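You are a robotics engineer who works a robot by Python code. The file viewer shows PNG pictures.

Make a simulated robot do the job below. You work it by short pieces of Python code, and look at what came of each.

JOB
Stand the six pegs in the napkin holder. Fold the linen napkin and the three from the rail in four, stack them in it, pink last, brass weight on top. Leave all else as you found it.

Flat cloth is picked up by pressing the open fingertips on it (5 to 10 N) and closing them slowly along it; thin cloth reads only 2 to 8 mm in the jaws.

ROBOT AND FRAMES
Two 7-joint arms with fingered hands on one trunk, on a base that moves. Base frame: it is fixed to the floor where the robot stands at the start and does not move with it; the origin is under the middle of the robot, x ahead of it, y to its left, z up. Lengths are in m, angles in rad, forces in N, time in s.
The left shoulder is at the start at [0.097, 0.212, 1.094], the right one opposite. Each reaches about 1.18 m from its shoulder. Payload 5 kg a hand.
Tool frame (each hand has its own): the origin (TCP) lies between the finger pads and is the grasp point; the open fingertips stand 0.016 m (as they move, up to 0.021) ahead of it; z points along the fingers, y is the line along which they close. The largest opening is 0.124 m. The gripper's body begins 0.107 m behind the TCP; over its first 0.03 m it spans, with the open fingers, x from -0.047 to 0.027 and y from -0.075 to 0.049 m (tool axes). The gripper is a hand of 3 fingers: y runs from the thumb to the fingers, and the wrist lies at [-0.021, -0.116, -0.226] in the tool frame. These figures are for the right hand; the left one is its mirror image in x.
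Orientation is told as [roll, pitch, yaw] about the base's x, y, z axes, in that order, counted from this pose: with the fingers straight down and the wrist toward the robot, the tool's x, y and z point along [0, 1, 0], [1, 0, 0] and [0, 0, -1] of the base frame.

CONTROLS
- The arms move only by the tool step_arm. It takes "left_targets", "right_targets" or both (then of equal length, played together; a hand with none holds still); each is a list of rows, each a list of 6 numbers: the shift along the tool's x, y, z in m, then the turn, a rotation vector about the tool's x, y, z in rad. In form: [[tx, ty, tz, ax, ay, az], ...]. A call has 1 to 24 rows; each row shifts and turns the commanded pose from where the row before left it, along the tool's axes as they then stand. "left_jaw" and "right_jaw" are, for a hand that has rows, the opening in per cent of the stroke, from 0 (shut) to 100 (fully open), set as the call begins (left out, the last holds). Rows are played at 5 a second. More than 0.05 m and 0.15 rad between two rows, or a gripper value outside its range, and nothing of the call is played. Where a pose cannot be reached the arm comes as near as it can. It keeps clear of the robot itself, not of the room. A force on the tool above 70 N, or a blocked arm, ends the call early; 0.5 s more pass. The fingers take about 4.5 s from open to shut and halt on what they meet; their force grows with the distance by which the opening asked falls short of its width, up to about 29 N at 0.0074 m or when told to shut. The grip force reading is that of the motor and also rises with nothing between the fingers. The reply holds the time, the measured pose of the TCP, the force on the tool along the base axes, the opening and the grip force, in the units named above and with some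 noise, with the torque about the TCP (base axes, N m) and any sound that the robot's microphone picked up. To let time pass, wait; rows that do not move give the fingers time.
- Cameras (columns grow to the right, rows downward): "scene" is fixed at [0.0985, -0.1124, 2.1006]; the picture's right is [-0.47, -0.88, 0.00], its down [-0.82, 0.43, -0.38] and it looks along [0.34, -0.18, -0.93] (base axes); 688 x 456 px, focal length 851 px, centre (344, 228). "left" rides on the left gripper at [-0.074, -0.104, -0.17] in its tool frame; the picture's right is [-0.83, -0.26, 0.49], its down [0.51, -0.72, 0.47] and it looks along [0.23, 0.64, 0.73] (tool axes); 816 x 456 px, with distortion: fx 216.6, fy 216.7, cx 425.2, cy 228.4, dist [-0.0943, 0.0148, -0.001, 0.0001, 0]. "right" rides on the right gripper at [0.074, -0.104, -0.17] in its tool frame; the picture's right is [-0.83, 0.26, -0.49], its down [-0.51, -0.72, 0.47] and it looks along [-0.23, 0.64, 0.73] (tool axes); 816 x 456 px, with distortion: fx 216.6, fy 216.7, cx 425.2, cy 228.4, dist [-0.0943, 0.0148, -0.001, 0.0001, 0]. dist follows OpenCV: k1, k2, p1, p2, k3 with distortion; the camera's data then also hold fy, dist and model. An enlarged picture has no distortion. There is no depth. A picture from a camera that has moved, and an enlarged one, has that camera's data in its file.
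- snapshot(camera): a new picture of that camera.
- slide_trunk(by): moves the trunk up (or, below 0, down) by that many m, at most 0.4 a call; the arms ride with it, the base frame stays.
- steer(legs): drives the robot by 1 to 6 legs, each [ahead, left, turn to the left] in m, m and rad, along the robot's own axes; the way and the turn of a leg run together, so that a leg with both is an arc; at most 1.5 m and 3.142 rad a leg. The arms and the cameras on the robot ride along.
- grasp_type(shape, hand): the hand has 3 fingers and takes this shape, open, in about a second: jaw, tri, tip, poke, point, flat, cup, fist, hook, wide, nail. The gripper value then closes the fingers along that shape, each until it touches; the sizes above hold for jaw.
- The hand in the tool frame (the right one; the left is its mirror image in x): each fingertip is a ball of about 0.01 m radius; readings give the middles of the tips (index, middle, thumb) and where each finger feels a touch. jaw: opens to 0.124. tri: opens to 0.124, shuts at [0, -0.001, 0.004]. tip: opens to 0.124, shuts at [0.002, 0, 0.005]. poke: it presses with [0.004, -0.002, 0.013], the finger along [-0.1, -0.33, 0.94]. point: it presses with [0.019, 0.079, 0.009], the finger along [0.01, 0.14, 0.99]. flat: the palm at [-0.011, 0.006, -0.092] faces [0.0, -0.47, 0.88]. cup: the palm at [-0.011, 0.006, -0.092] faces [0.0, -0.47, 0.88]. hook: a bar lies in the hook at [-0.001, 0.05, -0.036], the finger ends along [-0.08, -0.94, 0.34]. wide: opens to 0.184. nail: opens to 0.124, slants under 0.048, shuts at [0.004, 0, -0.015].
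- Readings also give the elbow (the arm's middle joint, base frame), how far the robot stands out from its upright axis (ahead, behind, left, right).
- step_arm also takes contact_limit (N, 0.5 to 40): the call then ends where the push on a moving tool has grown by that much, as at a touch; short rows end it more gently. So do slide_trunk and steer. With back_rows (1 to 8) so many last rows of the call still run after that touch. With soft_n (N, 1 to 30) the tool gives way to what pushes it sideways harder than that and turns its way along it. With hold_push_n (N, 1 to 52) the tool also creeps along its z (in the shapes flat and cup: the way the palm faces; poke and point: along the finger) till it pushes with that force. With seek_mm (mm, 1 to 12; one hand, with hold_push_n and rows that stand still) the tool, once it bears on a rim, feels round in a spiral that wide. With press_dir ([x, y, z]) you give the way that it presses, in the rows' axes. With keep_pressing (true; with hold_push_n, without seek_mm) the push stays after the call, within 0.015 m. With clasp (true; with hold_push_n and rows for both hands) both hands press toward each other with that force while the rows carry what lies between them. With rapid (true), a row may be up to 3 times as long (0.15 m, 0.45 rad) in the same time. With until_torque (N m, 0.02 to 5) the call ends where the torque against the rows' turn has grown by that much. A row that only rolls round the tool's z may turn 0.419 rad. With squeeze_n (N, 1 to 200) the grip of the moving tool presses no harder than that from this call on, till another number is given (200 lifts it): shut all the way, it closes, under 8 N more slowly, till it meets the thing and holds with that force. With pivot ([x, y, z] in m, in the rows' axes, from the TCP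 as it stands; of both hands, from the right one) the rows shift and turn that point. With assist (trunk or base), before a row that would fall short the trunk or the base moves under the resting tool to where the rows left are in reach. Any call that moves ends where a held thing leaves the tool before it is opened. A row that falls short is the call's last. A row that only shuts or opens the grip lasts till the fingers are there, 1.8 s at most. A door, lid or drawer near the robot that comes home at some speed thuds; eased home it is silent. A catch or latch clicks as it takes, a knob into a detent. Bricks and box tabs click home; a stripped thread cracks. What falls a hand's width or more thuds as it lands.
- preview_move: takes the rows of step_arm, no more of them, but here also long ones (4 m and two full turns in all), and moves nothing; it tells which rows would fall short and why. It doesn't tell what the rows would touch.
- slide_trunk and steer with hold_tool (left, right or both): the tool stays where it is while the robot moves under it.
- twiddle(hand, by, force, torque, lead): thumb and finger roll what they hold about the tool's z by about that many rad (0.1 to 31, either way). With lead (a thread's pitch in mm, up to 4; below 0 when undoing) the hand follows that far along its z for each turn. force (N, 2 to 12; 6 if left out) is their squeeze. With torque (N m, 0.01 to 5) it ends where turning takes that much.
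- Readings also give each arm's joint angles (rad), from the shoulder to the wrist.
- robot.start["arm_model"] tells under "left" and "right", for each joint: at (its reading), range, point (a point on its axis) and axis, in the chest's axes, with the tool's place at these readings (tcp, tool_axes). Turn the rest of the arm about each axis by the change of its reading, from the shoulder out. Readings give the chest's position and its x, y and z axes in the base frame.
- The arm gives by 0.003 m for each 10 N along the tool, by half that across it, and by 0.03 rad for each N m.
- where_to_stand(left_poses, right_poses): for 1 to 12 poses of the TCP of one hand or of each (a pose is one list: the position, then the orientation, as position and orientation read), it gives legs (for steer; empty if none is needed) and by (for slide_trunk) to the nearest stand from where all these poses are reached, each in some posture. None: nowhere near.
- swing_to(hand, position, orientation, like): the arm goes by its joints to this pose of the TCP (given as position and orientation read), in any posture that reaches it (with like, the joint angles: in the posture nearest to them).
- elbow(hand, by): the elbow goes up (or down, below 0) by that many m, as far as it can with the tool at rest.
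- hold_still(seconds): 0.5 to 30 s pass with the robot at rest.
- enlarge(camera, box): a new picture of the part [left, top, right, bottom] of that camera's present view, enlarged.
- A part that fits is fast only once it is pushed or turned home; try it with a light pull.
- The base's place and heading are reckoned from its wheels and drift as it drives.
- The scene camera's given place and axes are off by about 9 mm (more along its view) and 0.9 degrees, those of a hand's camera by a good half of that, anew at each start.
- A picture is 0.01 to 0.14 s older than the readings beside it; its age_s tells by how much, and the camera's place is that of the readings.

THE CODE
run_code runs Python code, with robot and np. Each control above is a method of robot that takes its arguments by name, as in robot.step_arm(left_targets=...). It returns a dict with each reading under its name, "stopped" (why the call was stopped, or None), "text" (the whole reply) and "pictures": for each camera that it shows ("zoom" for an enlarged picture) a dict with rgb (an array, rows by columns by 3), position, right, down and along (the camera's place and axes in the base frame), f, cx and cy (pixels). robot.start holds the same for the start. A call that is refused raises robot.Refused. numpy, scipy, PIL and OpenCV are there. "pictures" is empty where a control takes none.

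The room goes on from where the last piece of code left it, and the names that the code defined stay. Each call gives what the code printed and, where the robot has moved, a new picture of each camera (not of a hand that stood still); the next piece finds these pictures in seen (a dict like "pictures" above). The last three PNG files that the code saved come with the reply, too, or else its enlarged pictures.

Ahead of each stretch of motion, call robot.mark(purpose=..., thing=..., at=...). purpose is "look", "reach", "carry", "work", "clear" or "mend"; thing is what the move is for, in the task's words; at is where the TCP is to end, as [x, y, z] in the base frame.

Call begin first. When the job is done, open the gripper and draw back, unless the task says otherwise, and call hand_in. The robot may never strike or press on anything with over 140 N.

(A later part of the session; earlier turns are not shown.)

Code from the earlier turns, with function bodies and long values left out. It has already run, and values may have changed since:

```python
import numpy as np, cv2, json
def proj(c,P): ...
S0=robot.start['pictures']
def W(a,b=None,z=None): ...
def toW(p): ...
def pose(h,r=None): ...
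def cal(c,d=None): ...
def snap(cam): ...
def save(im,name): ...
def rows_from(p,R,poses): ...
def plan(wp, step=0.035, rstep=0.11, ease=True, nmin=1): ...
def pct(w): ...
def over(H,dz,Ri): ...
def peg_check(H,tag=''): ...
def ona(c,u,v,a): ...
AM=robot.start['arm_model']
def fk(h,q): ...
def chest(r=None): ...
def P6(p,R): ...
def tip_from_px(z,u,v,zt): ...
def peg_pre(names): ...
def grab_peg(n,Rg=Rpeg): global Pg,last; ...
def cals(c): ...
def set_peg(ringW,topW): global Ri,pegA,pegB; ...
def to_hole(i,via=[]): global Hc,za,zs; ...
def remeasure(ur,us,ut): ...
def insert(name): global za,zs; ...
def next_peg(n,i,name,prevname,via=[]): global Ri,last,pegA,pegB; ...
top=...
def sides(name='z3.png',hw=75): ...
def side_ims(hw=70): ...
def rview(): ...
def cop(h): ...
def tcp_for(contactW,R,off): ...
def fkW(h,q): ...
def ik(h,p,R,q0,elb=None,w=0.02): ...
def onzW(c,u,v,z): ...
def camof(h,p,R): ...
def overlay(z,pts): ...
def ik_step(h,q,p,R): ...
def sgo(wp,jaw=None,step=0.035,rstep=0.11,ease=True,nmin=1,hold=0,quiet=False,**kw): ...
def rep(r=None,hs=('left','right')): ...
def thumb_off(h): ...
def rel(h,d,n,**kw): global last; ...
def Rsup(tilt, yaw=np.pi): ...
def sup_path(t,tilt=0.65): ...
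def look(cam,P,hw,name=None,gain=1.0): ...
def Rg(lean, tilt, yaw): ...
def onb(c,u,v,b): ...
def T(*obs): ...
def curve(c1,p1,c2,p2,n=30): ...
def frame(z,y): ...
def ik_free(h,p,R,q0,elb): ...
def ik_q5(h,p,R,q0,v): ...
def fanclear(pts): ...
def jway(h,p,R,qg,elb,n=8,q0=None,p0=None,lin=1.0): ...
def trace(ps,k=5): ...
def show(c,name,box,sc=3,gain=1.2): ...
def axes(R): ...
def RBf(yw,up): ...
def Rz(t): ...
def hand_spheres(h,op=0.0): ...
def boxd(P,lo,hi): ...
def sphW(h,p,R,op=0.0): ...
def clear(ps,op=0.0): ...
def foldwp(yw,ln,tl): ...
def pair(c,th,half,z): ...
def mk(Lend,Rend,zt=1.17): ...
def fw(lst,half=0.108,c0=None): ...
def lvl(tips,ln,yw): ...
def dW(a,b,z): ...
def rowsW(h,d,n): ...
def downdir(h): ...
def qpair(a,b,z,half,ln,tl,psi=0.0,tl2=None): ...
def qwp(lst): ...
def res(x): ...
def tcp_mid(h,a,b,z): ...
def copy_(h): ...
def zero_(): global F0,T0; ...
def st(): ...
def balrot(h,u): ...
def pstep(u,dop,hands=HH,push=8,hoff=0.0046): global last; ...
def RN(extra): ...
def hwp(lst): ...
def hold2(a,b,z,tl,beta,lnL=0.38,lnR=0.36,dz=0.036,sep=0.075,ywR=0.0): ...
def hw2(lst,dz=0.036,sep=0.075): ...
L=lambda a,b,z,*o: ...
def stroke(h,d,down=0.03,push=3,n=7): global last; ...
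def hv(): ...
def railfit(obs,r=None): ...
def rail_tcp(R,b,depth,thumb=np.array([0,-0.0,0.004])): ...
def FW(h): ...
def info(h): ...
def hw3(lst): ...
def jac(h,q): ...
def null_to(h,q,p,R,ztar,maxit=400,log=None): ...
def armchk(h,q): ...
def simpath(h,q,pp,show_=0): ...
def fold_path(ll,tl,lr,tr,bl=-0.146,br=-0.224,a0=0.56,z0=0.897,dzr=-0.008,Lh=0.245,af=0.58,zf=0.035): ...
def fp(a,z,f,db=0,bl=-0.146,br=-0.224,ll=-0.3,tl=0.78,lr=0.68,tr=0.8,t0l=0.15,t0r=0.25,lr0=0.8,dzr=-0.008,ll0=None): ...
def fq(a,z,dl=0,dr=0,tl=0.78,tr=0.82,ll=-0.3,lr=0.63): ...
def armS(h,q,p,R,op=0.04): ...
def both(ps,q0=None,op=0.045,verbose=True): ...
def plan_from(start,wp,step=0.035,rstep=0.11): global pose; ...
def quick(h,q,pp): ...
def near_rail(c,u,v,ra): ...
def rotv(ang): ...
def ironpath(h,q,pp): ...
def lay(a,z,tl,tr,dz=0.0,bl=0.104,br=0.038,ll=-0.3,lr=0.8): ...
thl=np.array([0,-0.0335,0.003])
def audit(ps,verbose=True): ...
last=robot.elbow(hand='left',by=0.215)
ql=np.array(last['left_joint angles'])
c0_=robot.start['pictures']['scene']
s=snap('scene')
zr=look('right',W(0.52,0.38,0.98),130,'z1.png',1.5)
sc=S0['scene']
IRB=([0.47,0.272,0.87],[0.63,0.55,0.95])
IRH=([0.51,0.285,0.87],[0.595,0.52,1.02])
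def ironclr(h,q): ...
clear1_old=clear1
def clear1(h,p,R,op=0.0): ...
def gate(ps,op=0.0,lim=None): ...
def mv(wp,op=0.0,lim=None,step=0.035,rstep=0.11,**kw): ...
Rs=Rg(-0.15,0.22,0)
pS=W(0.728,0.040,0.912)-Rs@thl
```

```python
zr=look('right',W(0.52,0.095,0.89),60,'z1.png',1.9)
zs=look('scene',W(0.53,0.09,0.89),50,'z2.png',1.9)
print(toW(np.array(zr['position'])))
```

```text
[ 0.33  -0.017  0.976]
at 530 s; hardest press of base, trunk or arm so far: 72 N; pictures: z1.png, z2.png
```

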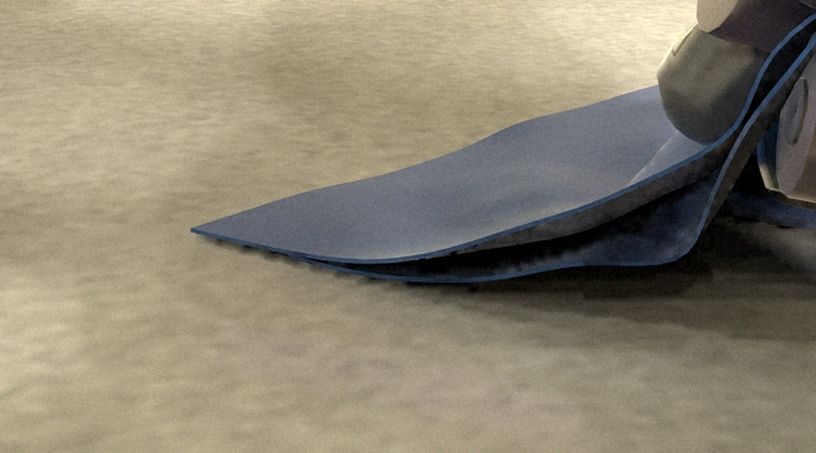

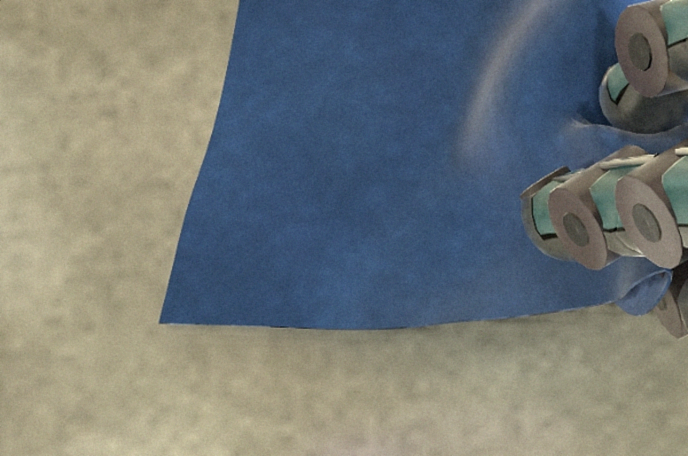

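```python
print('top corner',T((zr,192,231),(zs,160,323)),onzW(zs,160,323,0.882),onzW(zr,192,231,0.882))
print('bottom corner',onzW(zr,305,260,0.879))
for aR,Rr_,Rl_ in [(0.405,Rg(0.7,0.6,0),Rg(-0.3,0.7,0)),(0.405,Rg(0.7,0.6,0),Rg(-0.45,0.6,0)),(0.405,Rg(0.7,0.6,0),Rg(-0.3,0.5,0))]:
    wp={'right':[(W(0.50,0.036,0.912),Rg(0.7,0.7,0)),(W(0.45,0.036,0.905),Rr_),(W(aR,0.036,0.895),Rr_),(W(aR,0.036,0.895),Rr_)],
        'left':[(W(0.72,0.04,1.0),Rg(-0.2,0.25,0)),(W(0.52,0.15,1.0),Rg(-0.3,0.4,0)),(W(0.375,0.11,0.90),Rl_),(W(0.405,0.103,0.875),Rl_)]}
    ps=plan(wp); both(ps); print(ironpath('left',np.array(last['left_joint angles']),ps['left'])[:2]); clear(ps,0.045)
    a={h+'_targets':rows_from(*pose(h),[p[int(i)] for i in np.unique(np.linspace(0,len(p)-1,min(len(p),20)).round())]) for h,p in ps.items()}
    print(robot.preview_move(**a)['text'][:500])
```

```text
top corner (array([0.513, 0.132, 0.884]), [0.0013, 0.0013]) [0.515 0.131 0.882] [0.517 0.137 0.882]
bottom corner [0.521 0.117 0.879]
  right fan 0.354 board 0.058 cab 0.459 lim 0.23 |q6| 0.59 dq -0.03 elb [-0.22 -0.11  0.98] q [-0.48  0.2   0.21  2.29  1.49 -0.6  -0.67]
  left fan 0.686 board 0.085 cab 0.050 lim -0.01 |q6| 1.17 dq -0.13 elb [0.44 0.52 1.1 ] q [ 1.26  0.27 -2.31  2.21 -0.63 -1.96  2.17]
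  arms apart 0.029@16 of 17
(np.float64(0.022), 15)
clear right peg 0.076@0 wall 0.061@0 wt 0.036@0 iron 0.214@0 board -0.002@8 rail 0.399@0 cab 0.381@0 back 0.374@0 n 17
clear left peg 0.076@0 wall 0.065@0 wt 0.170@16 iron 0.092@9 board 0.002@16 rail 0.139@2 cab 0.173@2 back 0.130@0 n 17
hands apart 0.029@16
every row is in reach
left fingertips at the last pose, as now bent (base frame): [[0.434, -0.083, 0.894], [0.447, -0.063, 0.889], [0.391, -0.056, 0.851]]
right fingertips at the last pose, as now bent (base frame): [[0.386, -0.116, 0.897], [0.402, -0.141, 0.889], [0.386, -0.133, 0.888]]
  right fan 0.354 board 0.058 cab 0.459 lim 0.23 |q6| 0.59 dq -0.03 elb [-0.22 -0.11  0.98] q [-0.48  0.2   0.21  2.29  1.49 -0.6  -0.67]
  left fan 0.686 board 0.094 cab 0.050 lim 0.09 |q6| 1.17 dq -0.13 elb [0.43 0.57 1.11] q [ 1.27  0.38 -2.28  2.25 -0.66 -1.75  2.27]
  arms apart 0.031@16 of 17
(np.float64(0.046), 15)
clear right peg 0.076@0 wall 0.061@0 wt 0.036@0 iron 0.214@0 board -0.002@8 rail 0.399@0 cab 0.381@0 back 0.374@0 n 17
clear left peg 0.076@0 wall 0.065@0 wt 0.169@16 iron 0.092@10 board -0.003@16 rail 0.139@2 cab 0.173@2 back 0.130@0 n 17
hands apart 0.031@16
every row is in reach
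left fingertips at the last pose, as now bent (base frame): [[0.434, -0.084, 0.893], [0.449, -0.066, 0.884], [0.389, -0.056, 0.854]]
right fingertips at the last pose, as now bent (base frame): [[0.386, -0.116, 0.897], [0.402, -0.141, 0.889], [0.386, -0.133, 0.888]]
  right fan 0.354 board 0.058 cab 0.459 lim 0.23 |q6| 0.59 dq -0.03 elb [-0.22 -0.11  0.98] q [-0.48  0.2   0.21  2.29  1.49 -0.6  -0.67]
  left fan 0.686 board 0.104 cab 0.050 lim 0.09 |q6| 1.17 dq -0.10 elb [0.44 0.54 1.12] q [ 1.29  0.32 -2.22  2.28 -0.42 -1.85  2.2 ]
  arms apart 0.030@16 of 17
(np.float64(0.034), 15)
clear right peg 0.076@0 wall 0.061@0 wt 0.036@0 iron 0.214@0 board -0.002@8 rail 0.399@0 cab 0.381@0 back 0.374@0 n 17
clear left peg 0.076@0 wall 0.065@0 wt 0.169@16 iron 0.092@9 board -0.004@16 rail 0.139@2 cab 0.173@2 back 0.130@0 n 17
hands apart 0.030@16
every row is in reach
left fingertips at the last pose, as now bent (base frame): [[0.437, -0.085, 0.889], [0.449, -0.064, 0.882], [0.387, -0.055, 0.856]]
right fingertips at the last pose, as now bent (base frame): [[0.386, -0.116, 0.897], [0.402, -0.141, 0.889], [0.386, -0.133, 0.888]]
at 530 s; hardest press of base, trunk or arm so far: 72 N; pictures: scene
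```

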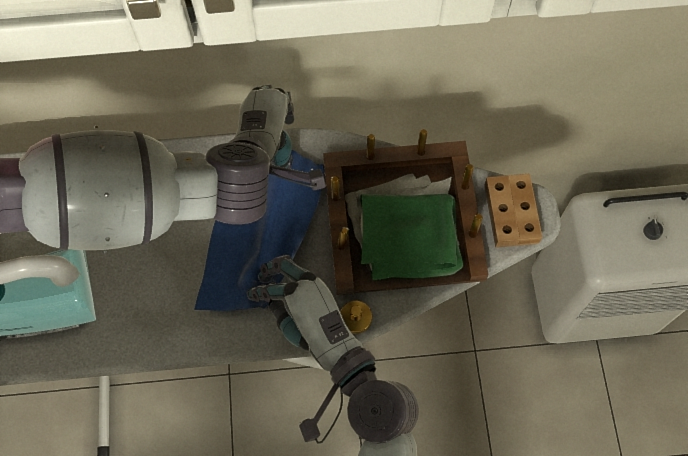

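```python
Rr_=Rg(0.7,0.6,0); Rl_=Rg(-0.45,0.6,0)
wp={'right':[(W(0.52,0.036,0.915),Rg(0.7,0.73,0)),(W(0.46,0.036,0.909),Rg(0.7,0.64,0)),(W(0.425,0.036,0.907),Rr_),(W(0.40,0.036,0.897),Rr_)],
    'left':[(W(0.73,0.03,1.0),Rg(-0.2,0.22,0)),(W(0.54,0.14,1.01),Rg(-0.35,0.35,0)),(W(0.43,0.15,0.975),Rg(-0.43,0.5,0)),(W(0.385,0.14,0.925),Rl_)]}
robot.mark(purpose='mend',thing='blue napkin',at=W(0.405,0.10,0.875).tolist())
mv(wp,{'left':0.045,'right':0},step=0.022,hold=2); st()
top('scene',(0.53,0.05),(0.18,0.14),z=0.882,res=0.00045,name='z1.png',gain=1.6)
zr=look('right',W(0.405,0.095,0.875),75,'z2.png',1.8)
zl=look('left',W(0.405,0.095,0.875),75,'z3.png',1.8)
```

```text
clear right peg 0.074 wall 0.059 wt 0.034 iron 0.214 board 0.011 rail 0.403 cab 0.379 back 0.384
clear left peg 0.072 wall 0.058 wt 0.201 iron 0.090 board 0.038 rail 0.129 cab 0.160 back 0.125
arms apart 0.071
audit right fan 0.355 cab 0.392 limit 0.22 elbow end [-0.23 -0.11  0.98] q [-0.49  0.2   0.21  2.3   1.5  -0.6  -0.68]
audit left fan 0.650 cab 0.046 limit 0.01 elbow end [0.41 0.62 1.12] q [ 1.27  0.49 -2.26  2.41 -0.71 -1.76  2.17]
audit right iron 0.362 (now 0.362) board 0.054
audit left iron 0.084 (now 0.084) board 0.123
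r W [0.4   0.037 0.897] rpy [ 0.702 -0.602  0.   ] F [-0.4  0.3  0. ] Tb -0.01 open 0.0 g 28.5 elb [-0.23 -0.12  0.98] t 536.0
l W [0.385 0.141 0.925] rpy [-0.445 -0.595 -0.   ] F [0.1 0.  0.1] Tb -0.02 open 0.0449 g 0.1 elb [0.36 0.66 1.08] t 536.0
   r [0.4   0.037 0.897] [-0.9 -0.1  0.2] [0.187 0.047] open 0.0000 g 28.5 |   l [0.386 0.141 0.925] [-0.  -0.2  0.2] [0.002 0.403] open 0.0449 g 0.1 |None
at 536 s; hardest press of base, trunk or arm so far: 72 N; pictures: scene, right, left, z1.png, z2.png, z3.png
```

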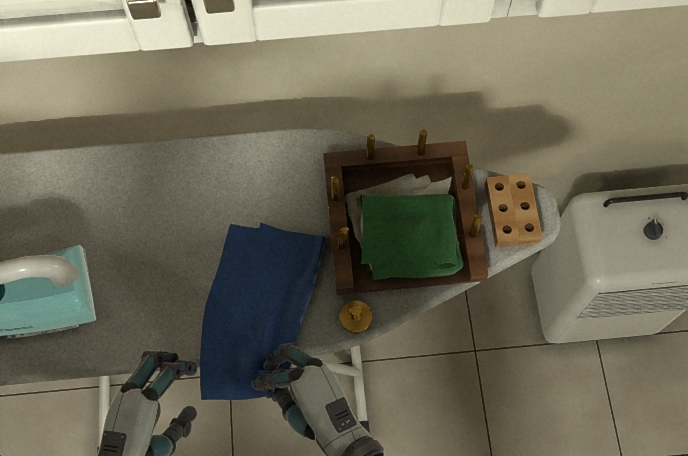

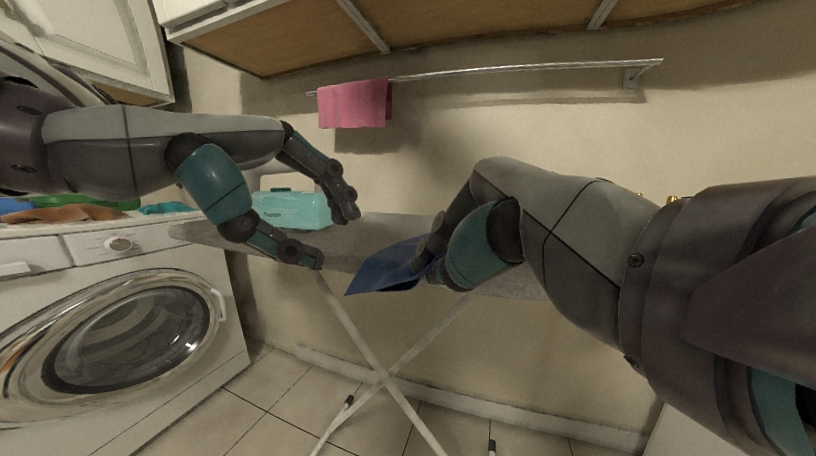

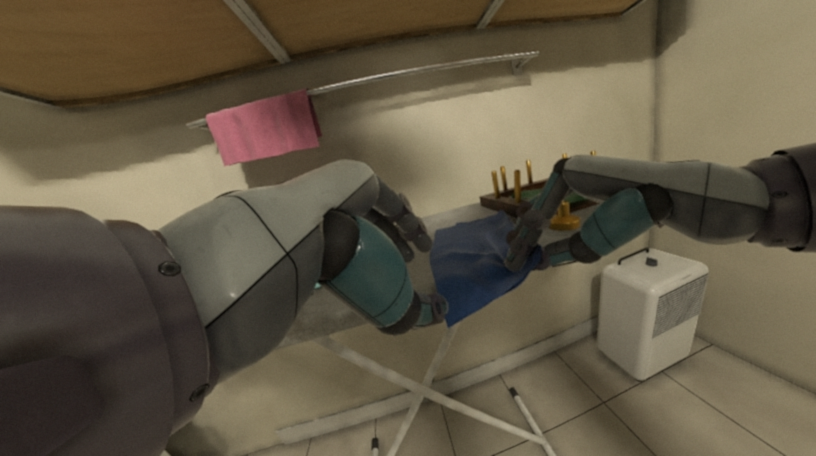

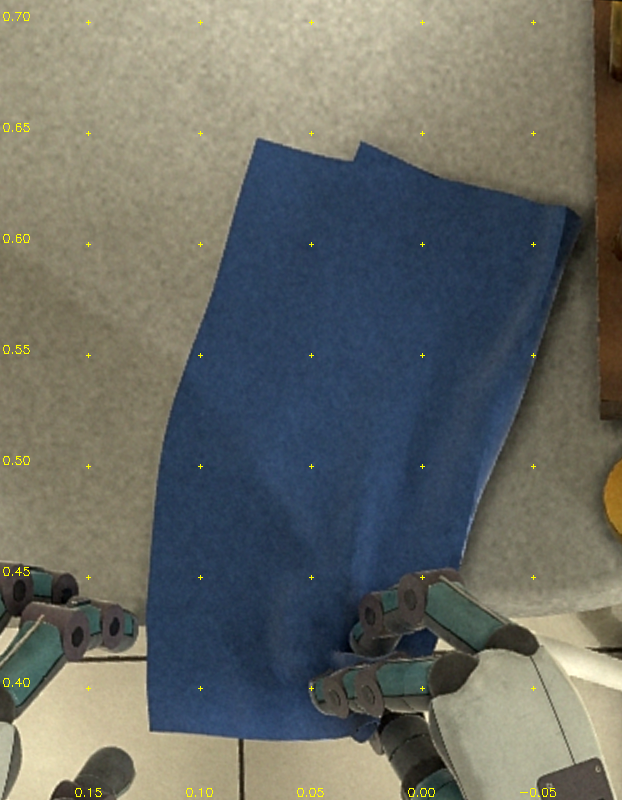

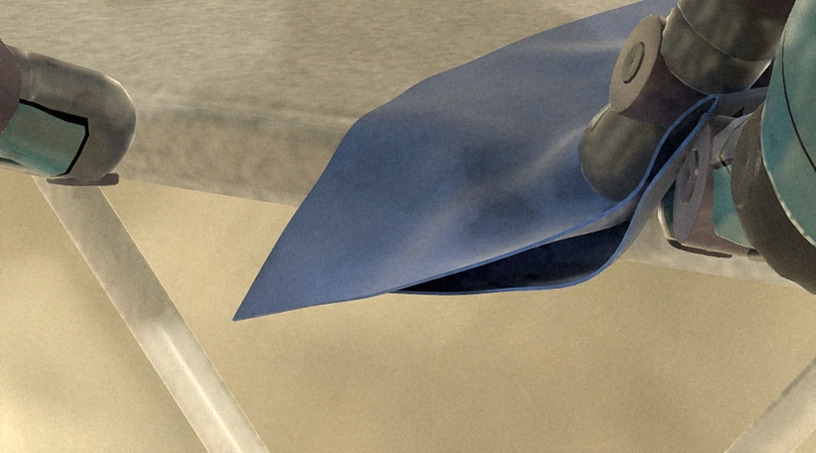

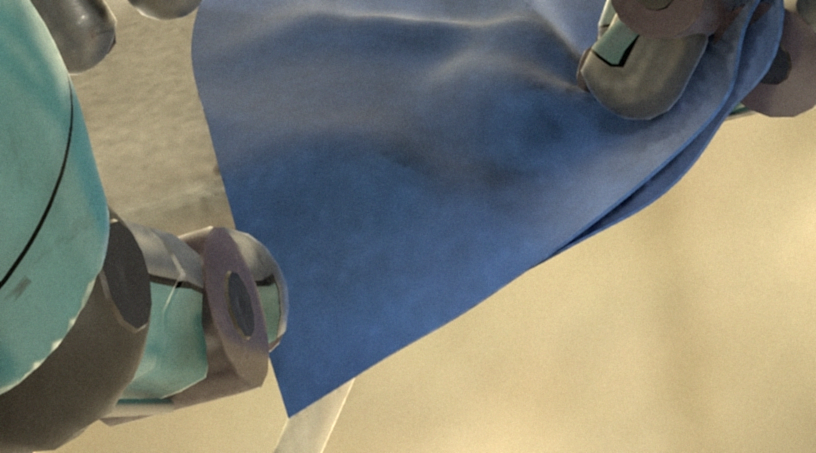

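```python
ql=np.array(last['left_joint angles']); print(ql.round(2))
for ln,tl in [(-0.15,0.22),(-0.1,0.2),(-0.25,0.2)]:
    Rs=Rg(ln,tl,0); pS=W(0.626,0.068,0.905)-Rs@thl
    wp={'left':[(W(0.43,0.135,0.965),Rg(-0.38,0.45,0)),(W(0.58,0.09,0.97),Rg(ln-0.05,tl+0.04,0)),(pS+[0,0,0.01],Rs),(pS,Rs),(pS+dW(0,0,-0.018),Rs),(pS+dW(0.006,-0.04,-0.018),Rs)]}
    ps=plan(wp,0.015); print(ln,tl,ironpath('left',ql,ps['left'])[:2]); both(ps)
```

```text
[ 1.11  0.58 -2.1   2.41 -0.77 -1.65  2.04]
-0.15 0.22 (np.float64(0.013), 23)
  left fan 0.666 board 0.110 cab 0.171 lim 0.04 |q6| 1.36 dq -0.09 elb [0.47 0.52 1.16] q [ 1.36  0.28 -1.69  1.8   0.22 -1.37  1.76]
  arms apart 0.061@7 of 27
-0.1 0.2 (np.float64(0.016), 23)
  left fan 0.658 board 0.110 cab 0.169 lim 0.04 |q6| 1.41 dq -0.09 elb [0.47 0.51 1.16] q [ 1.36  0.26 -1.68  1.78  0.26 -1.41  1.72]
  arms apart 0.061@7 of 27
-0.25 0.2 (np.float64(0.009), 25)
  left fan 0.688 board 0.110 cab 0.171 lim 0.04 |q6| 1.25 dq -0.09 elb [0.47 0.54 1.16] q [ 1.36  0.32 -1.7   1.82  0.22 -1.27  1.82]
  arms apart 0.061@7 of 27
at 536 s; hardest press of base, trunk or arm so far: 72 N; pictures: none, as the robot has not moved
```

```python
Rs=Rg(-0.15,0.22,0); pS=W(0.627,0.067,0.908)-Rs@thl
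robot.mark(purpose='mend',thing='blue napkin',at=(pS+dW(0.006,-0.04,0)).tolist())
mv({'left':[(W(0.43,0.135,0.965),Rg(-0.38,0.45,0)),(W(0.60,0.085,0.97),Rg(-0.19,0.25,0))]},0.045,step=0.03)
ql=np.array(last['left_joint angles']); z0=toW(np.array(last['left_elbow']))[2]
lg=[]; null_to('left',ql,*pose('left'),1.29,log=lg); mi=min(ironclr('left',x) for x in lg); mc=min(armchk('left',x)[2] for x in lg); print('elbow',z0,mi,mc)
assert mi>0.02 and mc>0.03
last=robot.elbow(hand='left',by=float(1.28-z0)); assert 'leant' not in last['text']
gate(plan({'left':[(pS,Rs),(pS+dW(0,0,-0.022),Rs),(pS+dW(0.006,-0.04,-0.022),Rs)]},0.015),0.045,{'board':-0.003})
mv({'left':[(pS,Rs)]},0.045,step=0.02,rstep=0.07)
stroke('left',(0.006,-0.039,0),down=0.026,push=2,n=10); st()
top('scene',(0.53,0.05),(0.18,0.14),z=0.882,res=0.00045,name='z1.png',gain=1.6)
top('left',(0.6,0.02),(0.1,0.12),z=0.882,res=0.00035,name='z2.png',gain=1.6)
zr=look('right',W(0.405,0.095,0.875),75,'z3.png',1.8)
```

```text
clear left peg 0.155 wall 0.158 wt 0.183 iron 0.103 board 0.053 rail 0.254 cab 0.243 back 0.288
arms apart 0.072
audit left fan 0.643 cab 0.168 limit 0.04 elbow end [0.46 0.59 1.18] q [ 1.4   0.43 -1.67  2.12  0.22 -1.5   1.8 ]
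audit left iron 0.071 (now 0.110) board 0.110
l W [0.6   0.083 0.971] rpy [-0.19  -0.253 -0.007] F [ 0.1 -0.3  0. ] Tb -0.02 open 0.0449 g 0.0 elb [0.46 0.59 1.18] t 538.2
elbow 1.1849 0.07333717453331676 0.053707726518774965
clear left peg 0.097 wall 0.085 wt 0.137 iron 0.122 board -0.001 rail 0.234 cab 0.243 back 0.222
arms apart 0.104
audit left fan 0.621 cab 0.067 limit 0.41 elbow end [0.51 0.5  1.25] q [ 1.58  0.22 -1.94  1.8   0.34 -1.3   2.  ]
audit left iron 0.044 (now 0.104) board 0.122
clear left peg 0.135 wall 0.126 wt 0.176 iron 0.127 board 0.021 rail 0.234 cab 0.243 back 0.228
arms apart 0.116
audit left fan 0.644 cab 0.067 limit 0.41 elbow end [0.5  0.54 1.26] q [ 1.62  0.31 -1.94  1.9   0.35 -1.31  1.99]
audit left iron 0.062 (now 0.104) board 0.144
l W [0.66  0.067 0.918] rpy [-0.149 -0.223  0.001] F [ 0.1  0.2 -0.1] Tb -0.01 open 0.0449 g 0.0 elb [0.5  0.54 1.26] t 541.2
stopped in row 9 (left hand): the force on the tool changed by as much as was asked; the commanded pose now lies on the row's line, as far along as the tool got [0.658 0.067 0.901] [0.0, 0.1, 0.6]
None [0.665 0.029 0.901] [-0.4, 0.4, 2.5]
   r [0.4   0.036 0.897] [-0.4  0.   0.1] [0.142 0.126] open 0.0000 g 29.3 |   l [0.665 0.028 0.931] [-0.2 -0.5  0. ] [inf inf] open 0.0439 g 0.1 |None
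at 548 s; hardest press of base, trunk or arm so far: 72 N; pictures: scene, left, z1.png, z2.png, z3.png
```

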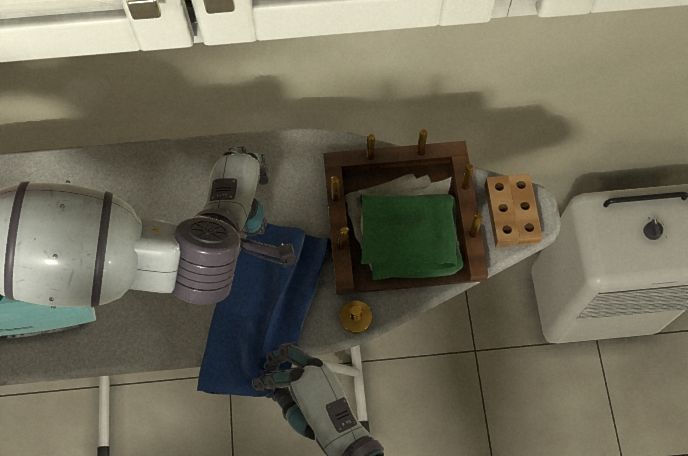

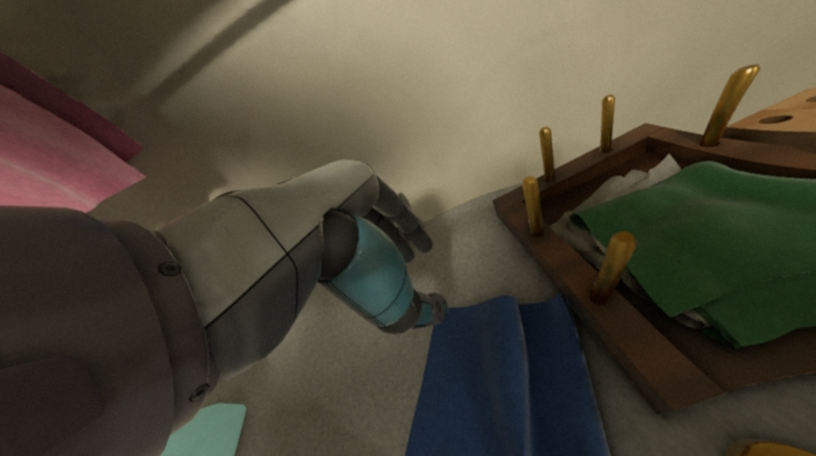

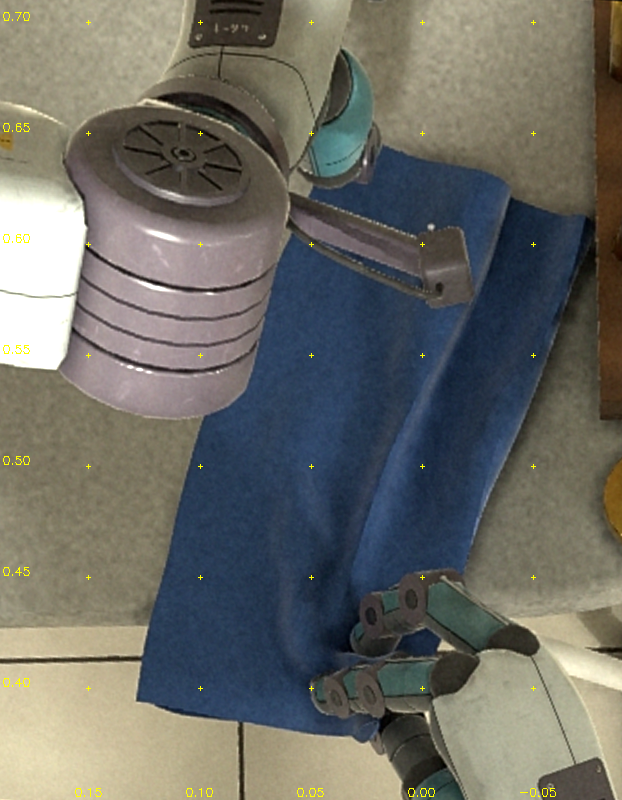

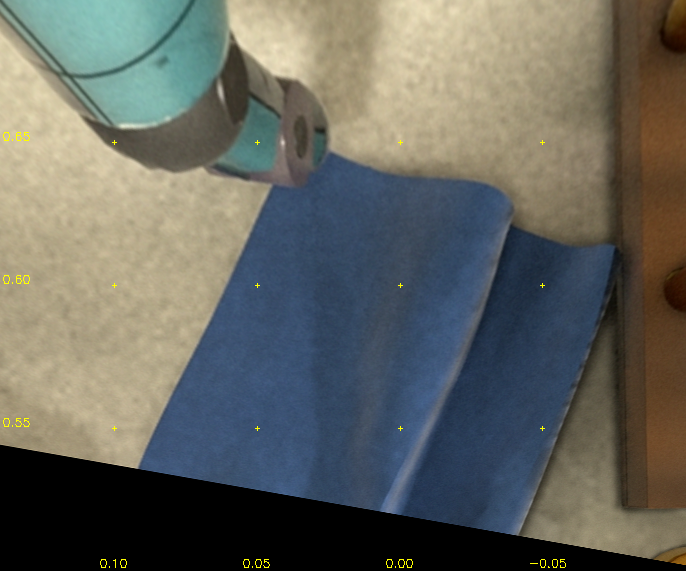

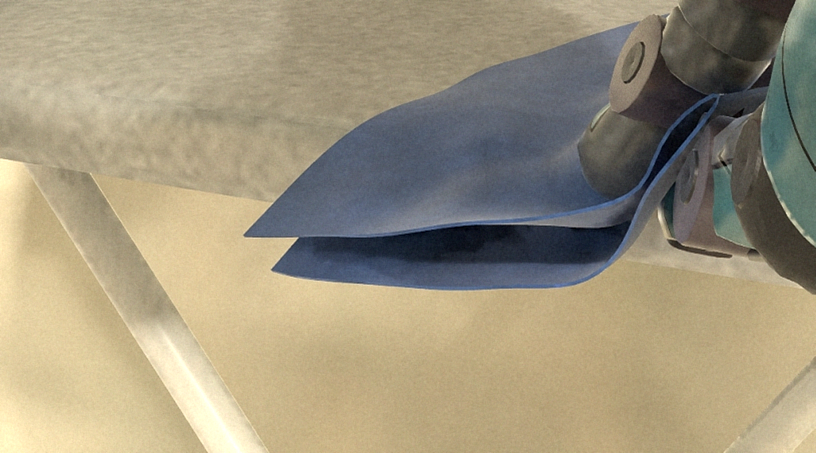

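```python
zs=look('scene',W(0.41,0.09,0.875),45,'z1.png',1.9)
sc=S0['scene']
for nm,uv in [('top',(245,236)),('bot',(272,270)),('bot mid',(450,289)),('top mid',(450,224))]:
    print(nm,[ (ona(zr,*uv,a_).round(3).tolist(),proj(cal(zs),W(*ona(zr,*uv,a_))).round().tolist()) for a_ in (0.385,0.392,0.40)])
print('board edge',[onzW(zs,u,v,0.868).round(3).tolist() for u,v in [(50,150)]])
```

```text
top [([0.385, 0.124, 0.875], [161.0, 373.0]), ([0.392, 0.13, 0.871], [134.0, 343.0]), ([0.4, 0.137, 0.866], [103.0, 308.0])]
bot [([0.385, 0.118, 0.868], [199.0, 377.0]), ([0.392, 0.124, 0.864], [173.0, 347.0]), ([0.4, 0.13, 0.859], [144.0, 313.0])]
bot mid [([0.385, 0.077, 0.872], [417.0, 357.0]), ([0.392, 0.081, 0.867], [398.0, 326.0]), ([0.4, 0.085, 0.862], [377.0, 291.0])]
top mid [([0.385, 0.076, 0.885], [410.0, 342.0]), ([0.392, 0.08, 0.882], [391.0, 310.0]), ([0.4, 0.085, 0.877], [369.0, 275.0])]
board edge [[0.431, 0.146, 0.868]]
at 548 s; hardest press of base, trunk or arm so far: 72 N; pictures: z1.png
```

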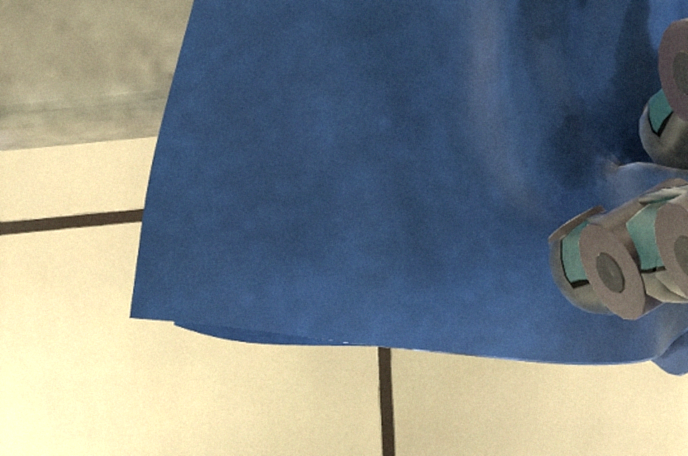

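```python
for Rl_ in [Rg(-0.5,0.88,0),Rg(-0.45,0.8,0)]:
    th5=np.array([0,-0.036,0.003])
    wp={'left':[(W(0.63,0.06,0.975),Rg(-0.2,0.26,0)),(W(0.47,0.16,0.965),Rg(-0.45,0.55,0)),(W(0.40,0.165,0.885)-Rl_@th5,Rl_),(W(0.40,0.155,0.849)-Rl_@th5,Rl_),(W(0.402,0.106,0.849)-Rl_@th5,Rl_)]}
    ps=plan(wp,0.015,0.06); print(toW(wp['left'][-1][0]))
    try: gate(ps,0.05)
    except Exception as e: print('FAIL',e)
    a={h+'_targets':rows_from(*pose(h),[p[int(i)] for i in np.unique(np.linspace(0,len(p)-1,min(len(p),20)).round())]) for h,p in ps.items()}
    print(robot.preview_move(**a)['text'][:500])
    q=np.array(last['left_joint angles'])
    for p,R in ps['left']: q=ik_step('left',q,p,R)
    for ez in (1.15,1.1,1.05,1.0,0.95):
        q2=null_to('left',np.clip(q,np.array(AM['left']['range'])[:,0]+0.031,np.array(AM['left']['range'])[:,1]-0.031),*ps['left'][-1],ez); print(ez,toW(fkW('left',q2)[2])[3].round(2),q2.round(2),round(float(ironclr('left',q2)),3))
```

```text
[0.423 0.107 0.878]
clear left peg 0.101 wall 0.096 wt 0.160 iron 0.069 board 0.011 rail 0.221 cab 0.227 back 0.225
arms apart 0.042
audit left fan 0.622 cab 0.070 limit 0.09 elbow end [0.41 0.58 1.09] q [ 1.2   0.4  -2.3   2.13 -1.   -1.75  2.23]
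audit left iron 0.053 (now 0.073) board 0.070
every row is in reach
left fingertips at the last pose, as now bent (base frame): [[0.446, -0.084, 0.903], [0.463, -0.068, 0.896], [0.414, -0.061, 0.851]]
1.15 [0.47 0.5  1.14] [ 1.38  0.21 -2.52  2.13 -0.81 -1.96  2.41] 0.04
1.1 [0.43 0.57 1.1 ] [ 1.25  0.36 -2.36  2.13 -0.95 -1.8   2.27] 0.041
1.05 [0.35 0.63 1.05] [ 1.04  0.51 -2.11  2.13 -1.1  -1.57  2.13] 0.084
1.0 [0.25 0.67 1.  ] [ 0.75  0.61 -1.79  2.13 -1.22 -1.32  2.02] 0.149
0.95 [0.11 0.66 0.95] [ 0.34  0.61 -1.34  2.13 -1.34 -0.97  1.91] 0.21
[0.425 0.107 0.877]
clear left peg 0.101 wall 0.096 wt 0.160 iron 0.068 board 0.007 rail 0.221 cab 0.227 back 0.225
arms apart 0.045
audit left fan 0.622 cab 0.070 limit 0.09 elbow end [0.41 0.58 1.09] q [ 1.21  0.4  -2.28  2.16 -0.88 -1.76  2.21]
audit left iron 0.050 (now 0.073) board 0.076
every row is in reach
left fingertips at the last pose, as now bent (base frame): [[0.45, -0.086, 0.899], [0.466, -0.068, 0.892], [0.414, -0.061, 0.851]]
1.15 [0.47 0.5  1.15] [ 1.4   0.21 -2.49  2.16 -0.7  -1.95  2.41] 0.043
1.1 [0.43 0.57 1.1 ] [ 1.25  0.36 -2.32  2.16 -0.85 -1.8   2.24] 0.042
1.05 [0.35 0.62 1.05] [ 1.04  0.5  -2.09  2.16 -0.98 -1.6   2.09] 0.082
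1.0 [0.26 0.66 1.  ] [ 0.77  0.59 -1.79  2.16 -1.09 -1.36  1.95] 0.143
0.95 [0.12 0.66 0.95] [ 0.39  0.6  -1.38  2.16 -1.19 -1.06  1.8 ] 0.21
at 548 s; hardest press of base, trunk or arm so far: 72 N; pictures: scene
```

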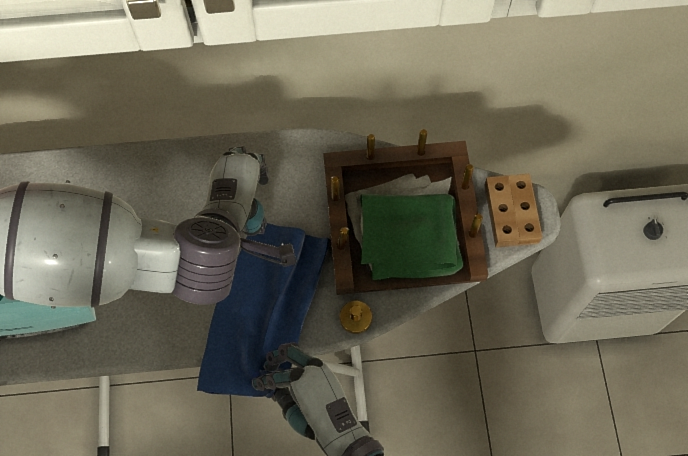

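```python
Rl_=Rg(-0.5,0.88,0)
wp={'left':[(W(0.63,0.06,0.975),Rg(-0.2,0.26,0)),(W(0.47,0.16,0.965),Rg(-0.45,0.55,0)),(W(0.40,0.165,0.885)-Rl_@th5,Rl_),(W(0.40,0.155,0.849)-Rl_@th5,Rl_),(W(0.402,0.106,0.849)-Rl_@th5,Rl_)]}
robot.mark(purpose='mend',thing='blue napkin',at=wp['left'][-1][0].tolist())
mv(wp,0.05,step=0.02,rstep=0.08,jaw={'left':pct(0.05)},hold=1); st()
zr=look('right',W(0.405,0.10,0.872),65,'z1.png',1.8)
zs=look('scene',W(0.41,0.10,0.875),45,'z2.png',1.9)
top('scene',(0.53,0.05),(0.18,0.14),z=0.882,res=0.00045,name='z3.png',gain=1.6)
```

```text
clear left peg 0.101 wall 0.096 wt 0.160 iron 0.069 board 0.011 rail 0.221 cab 0.227 back 0.225
arms apart 0.042
audit left fan 0.622 cab 0.070 limit 0.09 elbow end [0.41 0.58 1.09] q [ 1.2   0.4  -2.3   2.13 -1.   -1.75  2.23]
audit left iron 0.053 (now 0.073) board 0.070
l W [0.422 0.107 0.879] rpy [-0.497 -0.878  0.002] F [ 0.2 -0.   0.1] Tb -0.02 open 0.0483 g 0.1 elb [0.34 0.63 1.04] t 552.6
   r [0.4   0.036 0.898] [-0.8 -0.4  0.2] [0.155 0.121] open 0.0000 g 29.1 |   l [0.422 0.107 0.879] [ 0.1 -0.3  0.2] [-0.004  0.52 ] open 0.0483 g 0.1 |None
at 553 s; hardest press of base, trunk or arm so far: 72 N; pictures: scene, left, z1.png, z2.png, z3.png
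```

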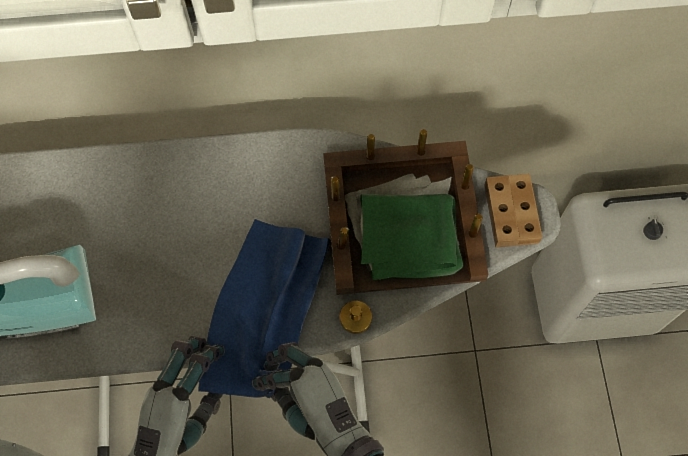

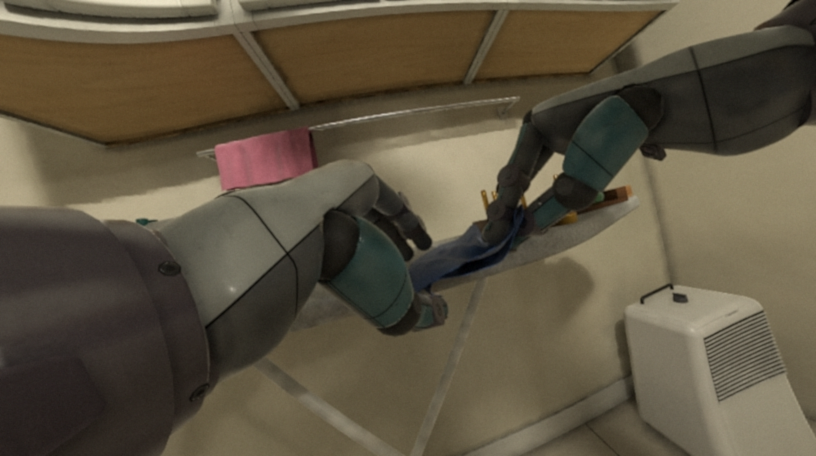

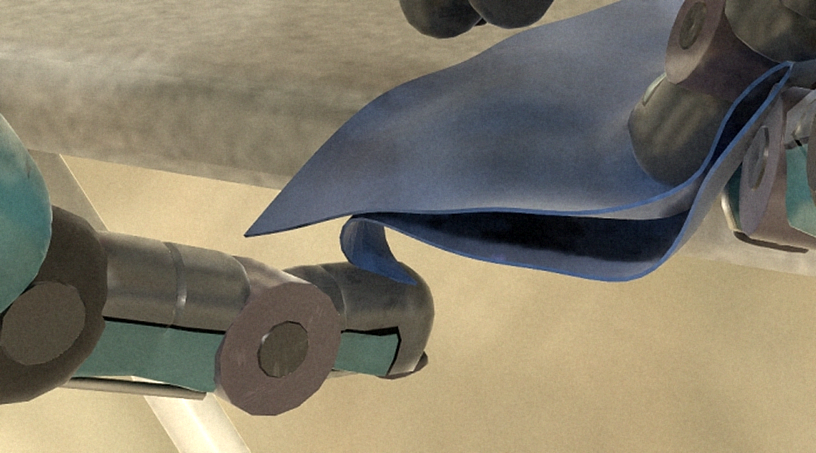

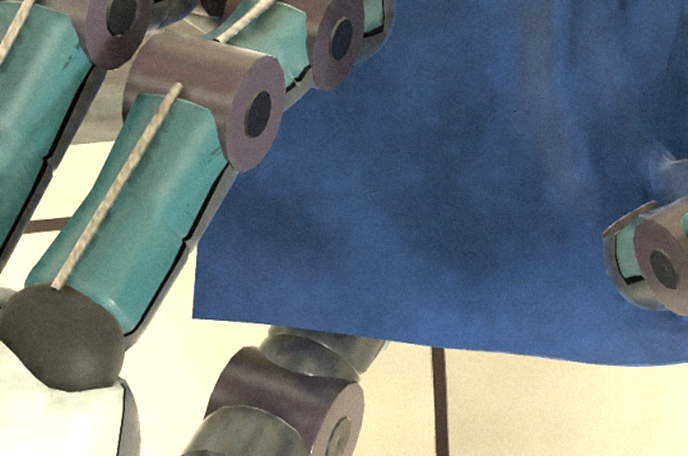

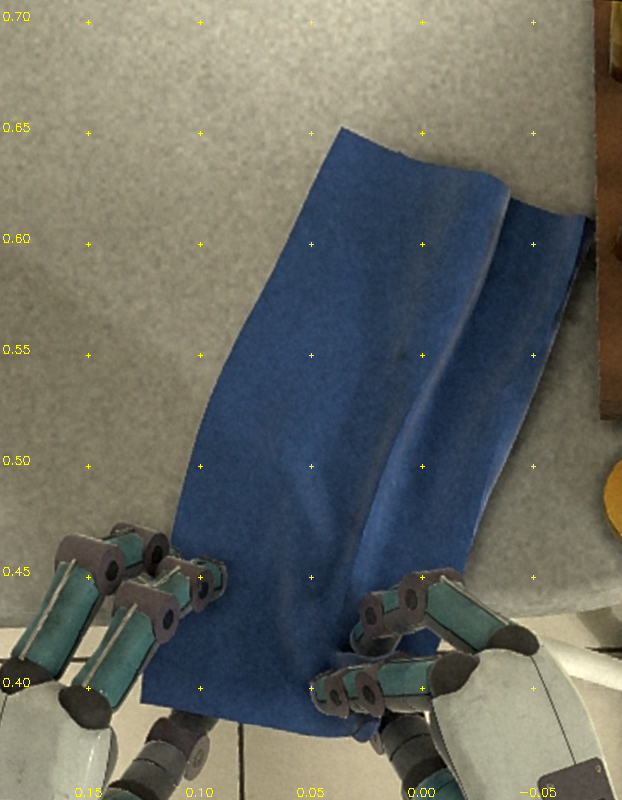

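```python
th7=np.array([0,-0.046,0.003])
mv({'left':[(W(0.398,0.118,0.838)-Rl_@th7,Rl_)]},0.07,nmin=6,jaw={'left':pct(0.07)},hold=2); st()
zr=look('right',W(0.405,0.10,0.865),65,'z1.png',1.8)
zl=look('left',W(0.405,0.10,0.865),65,'z2.png',1.8)
zs=look('scene',W(0.41,0.10,0.87),45,'z3.png',1.9)
```

```text
clear left peg 0.227 wall 0.188 wt 0.185 iron 0.103 board 0.016 rail 0.495 cab 0.470 back 0.466
arms apart 0.057
audit left fan 0.673 cab 0.345 limit 0.38 elbow end [0.34 0.64 1.05] q [ 1.03  0.55 -2.1   2.13 -1.12 -1.55  2.14]
audit left iron 0.090 (now 0.087) board 0.084
l W [0.426 0.119 0.875] rpy [-0.499 -0.878  0.002] F [ 0.2 -0.  -0.1] Tb -0.06 open 0.0699 g 0.1 elb [0.34 0.64 1.05] t 554.3
   r [0.4   0.036 0.897] [-0.8 -0.2  0.1] [0.445 0.385] open 0.0000 g 28.7 |   l [0.426 0.119 0.875] [ 0.1 -0.3  0. ] [inf inf] open 0.0699 g 0.1 |None
at 554 s; hardest press of base, trunk or arm so far: 72 N; pictures: scene, left, z1.png, z2.png, z3.png
```

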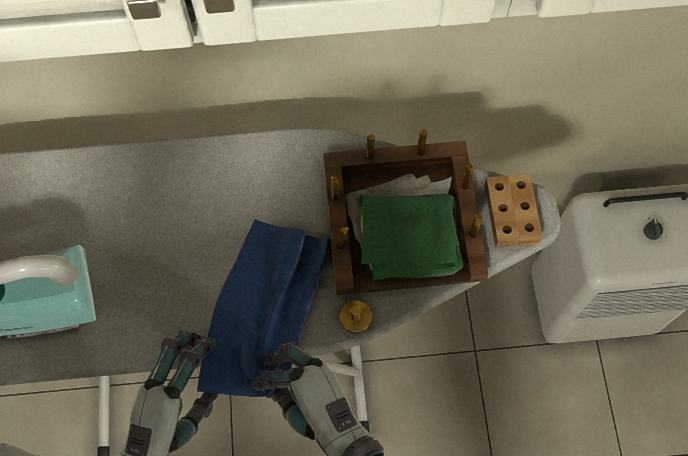

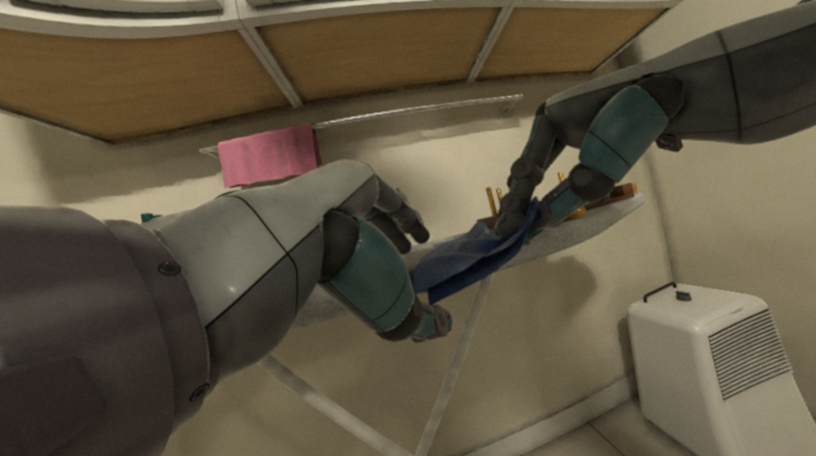

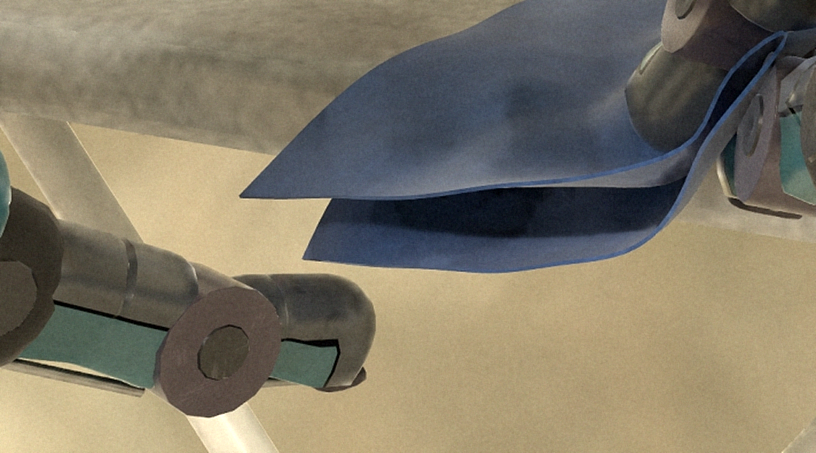

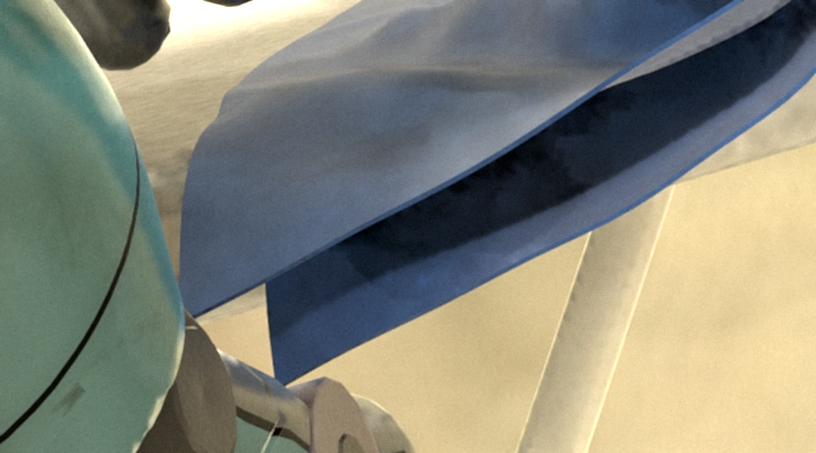

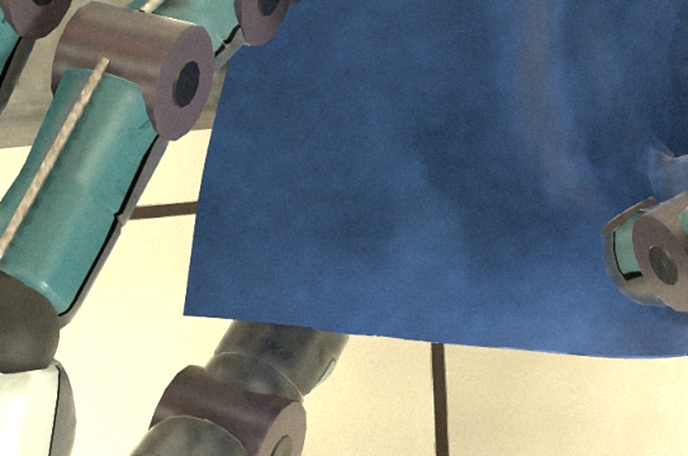

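```python
print('bottom',T((zr,303,259),(zl,283,385)),'top',T((zr,240,197),(zl,195,316),(zs,184,315)))
print(curve(zl,[(400,325),(500,275),(600,225)],zr,[(303,259),(400,268),(490,272),(580,262),(635,250),(680,200)]).round(3))
mv({'left':[(W(0.404,0.103,0.836)-Rl_@th7,Rl_),(W(0.413,0.100,0.842)-Rl_@th7,Rl_),(W(0.410,0.100,0.862)-Rl_@th7,Rl_)]},0.07,step=0.007); st()
zr=look('right',W(0.405,0.10,0.875),65,'z1.png',1.8)
zl=look('left',W(0.405,0.10,0.875),65,'z2.png',1.8)
zs=look('scene',W(0.41,0.10,0.875),45,'z3.png',1.9)
```

```text
bottom (array([0.4  , 0.124, 0.851]), [0.0028, 0.0028]) top (array([0.396, 0.133, 0.865]), [0.0033, 0.0028, 0.0015])
[[0.419 0.101 0.846 0.   ]
 [0.423 0.083 0.848 0.   ]
 [0.41  0.07  0.856 0.001]]
clear left peg 0.204 wall 0.167 wt 0.168 iron 0.104 board 0.011 rail 0.470 cab 0.444 back 0.452
arms apart 0.048
audit left fan 0.656 cab 0.336 limit 0.35 elbow end [0.35 0.63 1.05] q [ 1.05  0.52 -2.06  2.16 -1.07 -1.54  2.1 ]
audit left iron 0.081 (now 0.090) board 0.077
l W [0.437 0.102 0.899] rpy [-0.497 -0.878 -0.007] F [ 0.   0.2 -0.4] Tb -0.10 open 0.0699 g 0.0 elb [0.35 0.63 1.06] t 556.3
   r [0.4   0.036 0.897] [-0.8  0.   0.1] [0.336 0.078] open 0.0000 g 28.5 |   l [0.437 0.102 0.899] [-0.1 -0.  -0.3] [-0.269 -0.151] open 0.0699 g 0.0 |None
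at 556 s; hardest press of base, trunk or arm so far: 72 N; pictures: scene, left, z1.png, z2.png, z3.png
```

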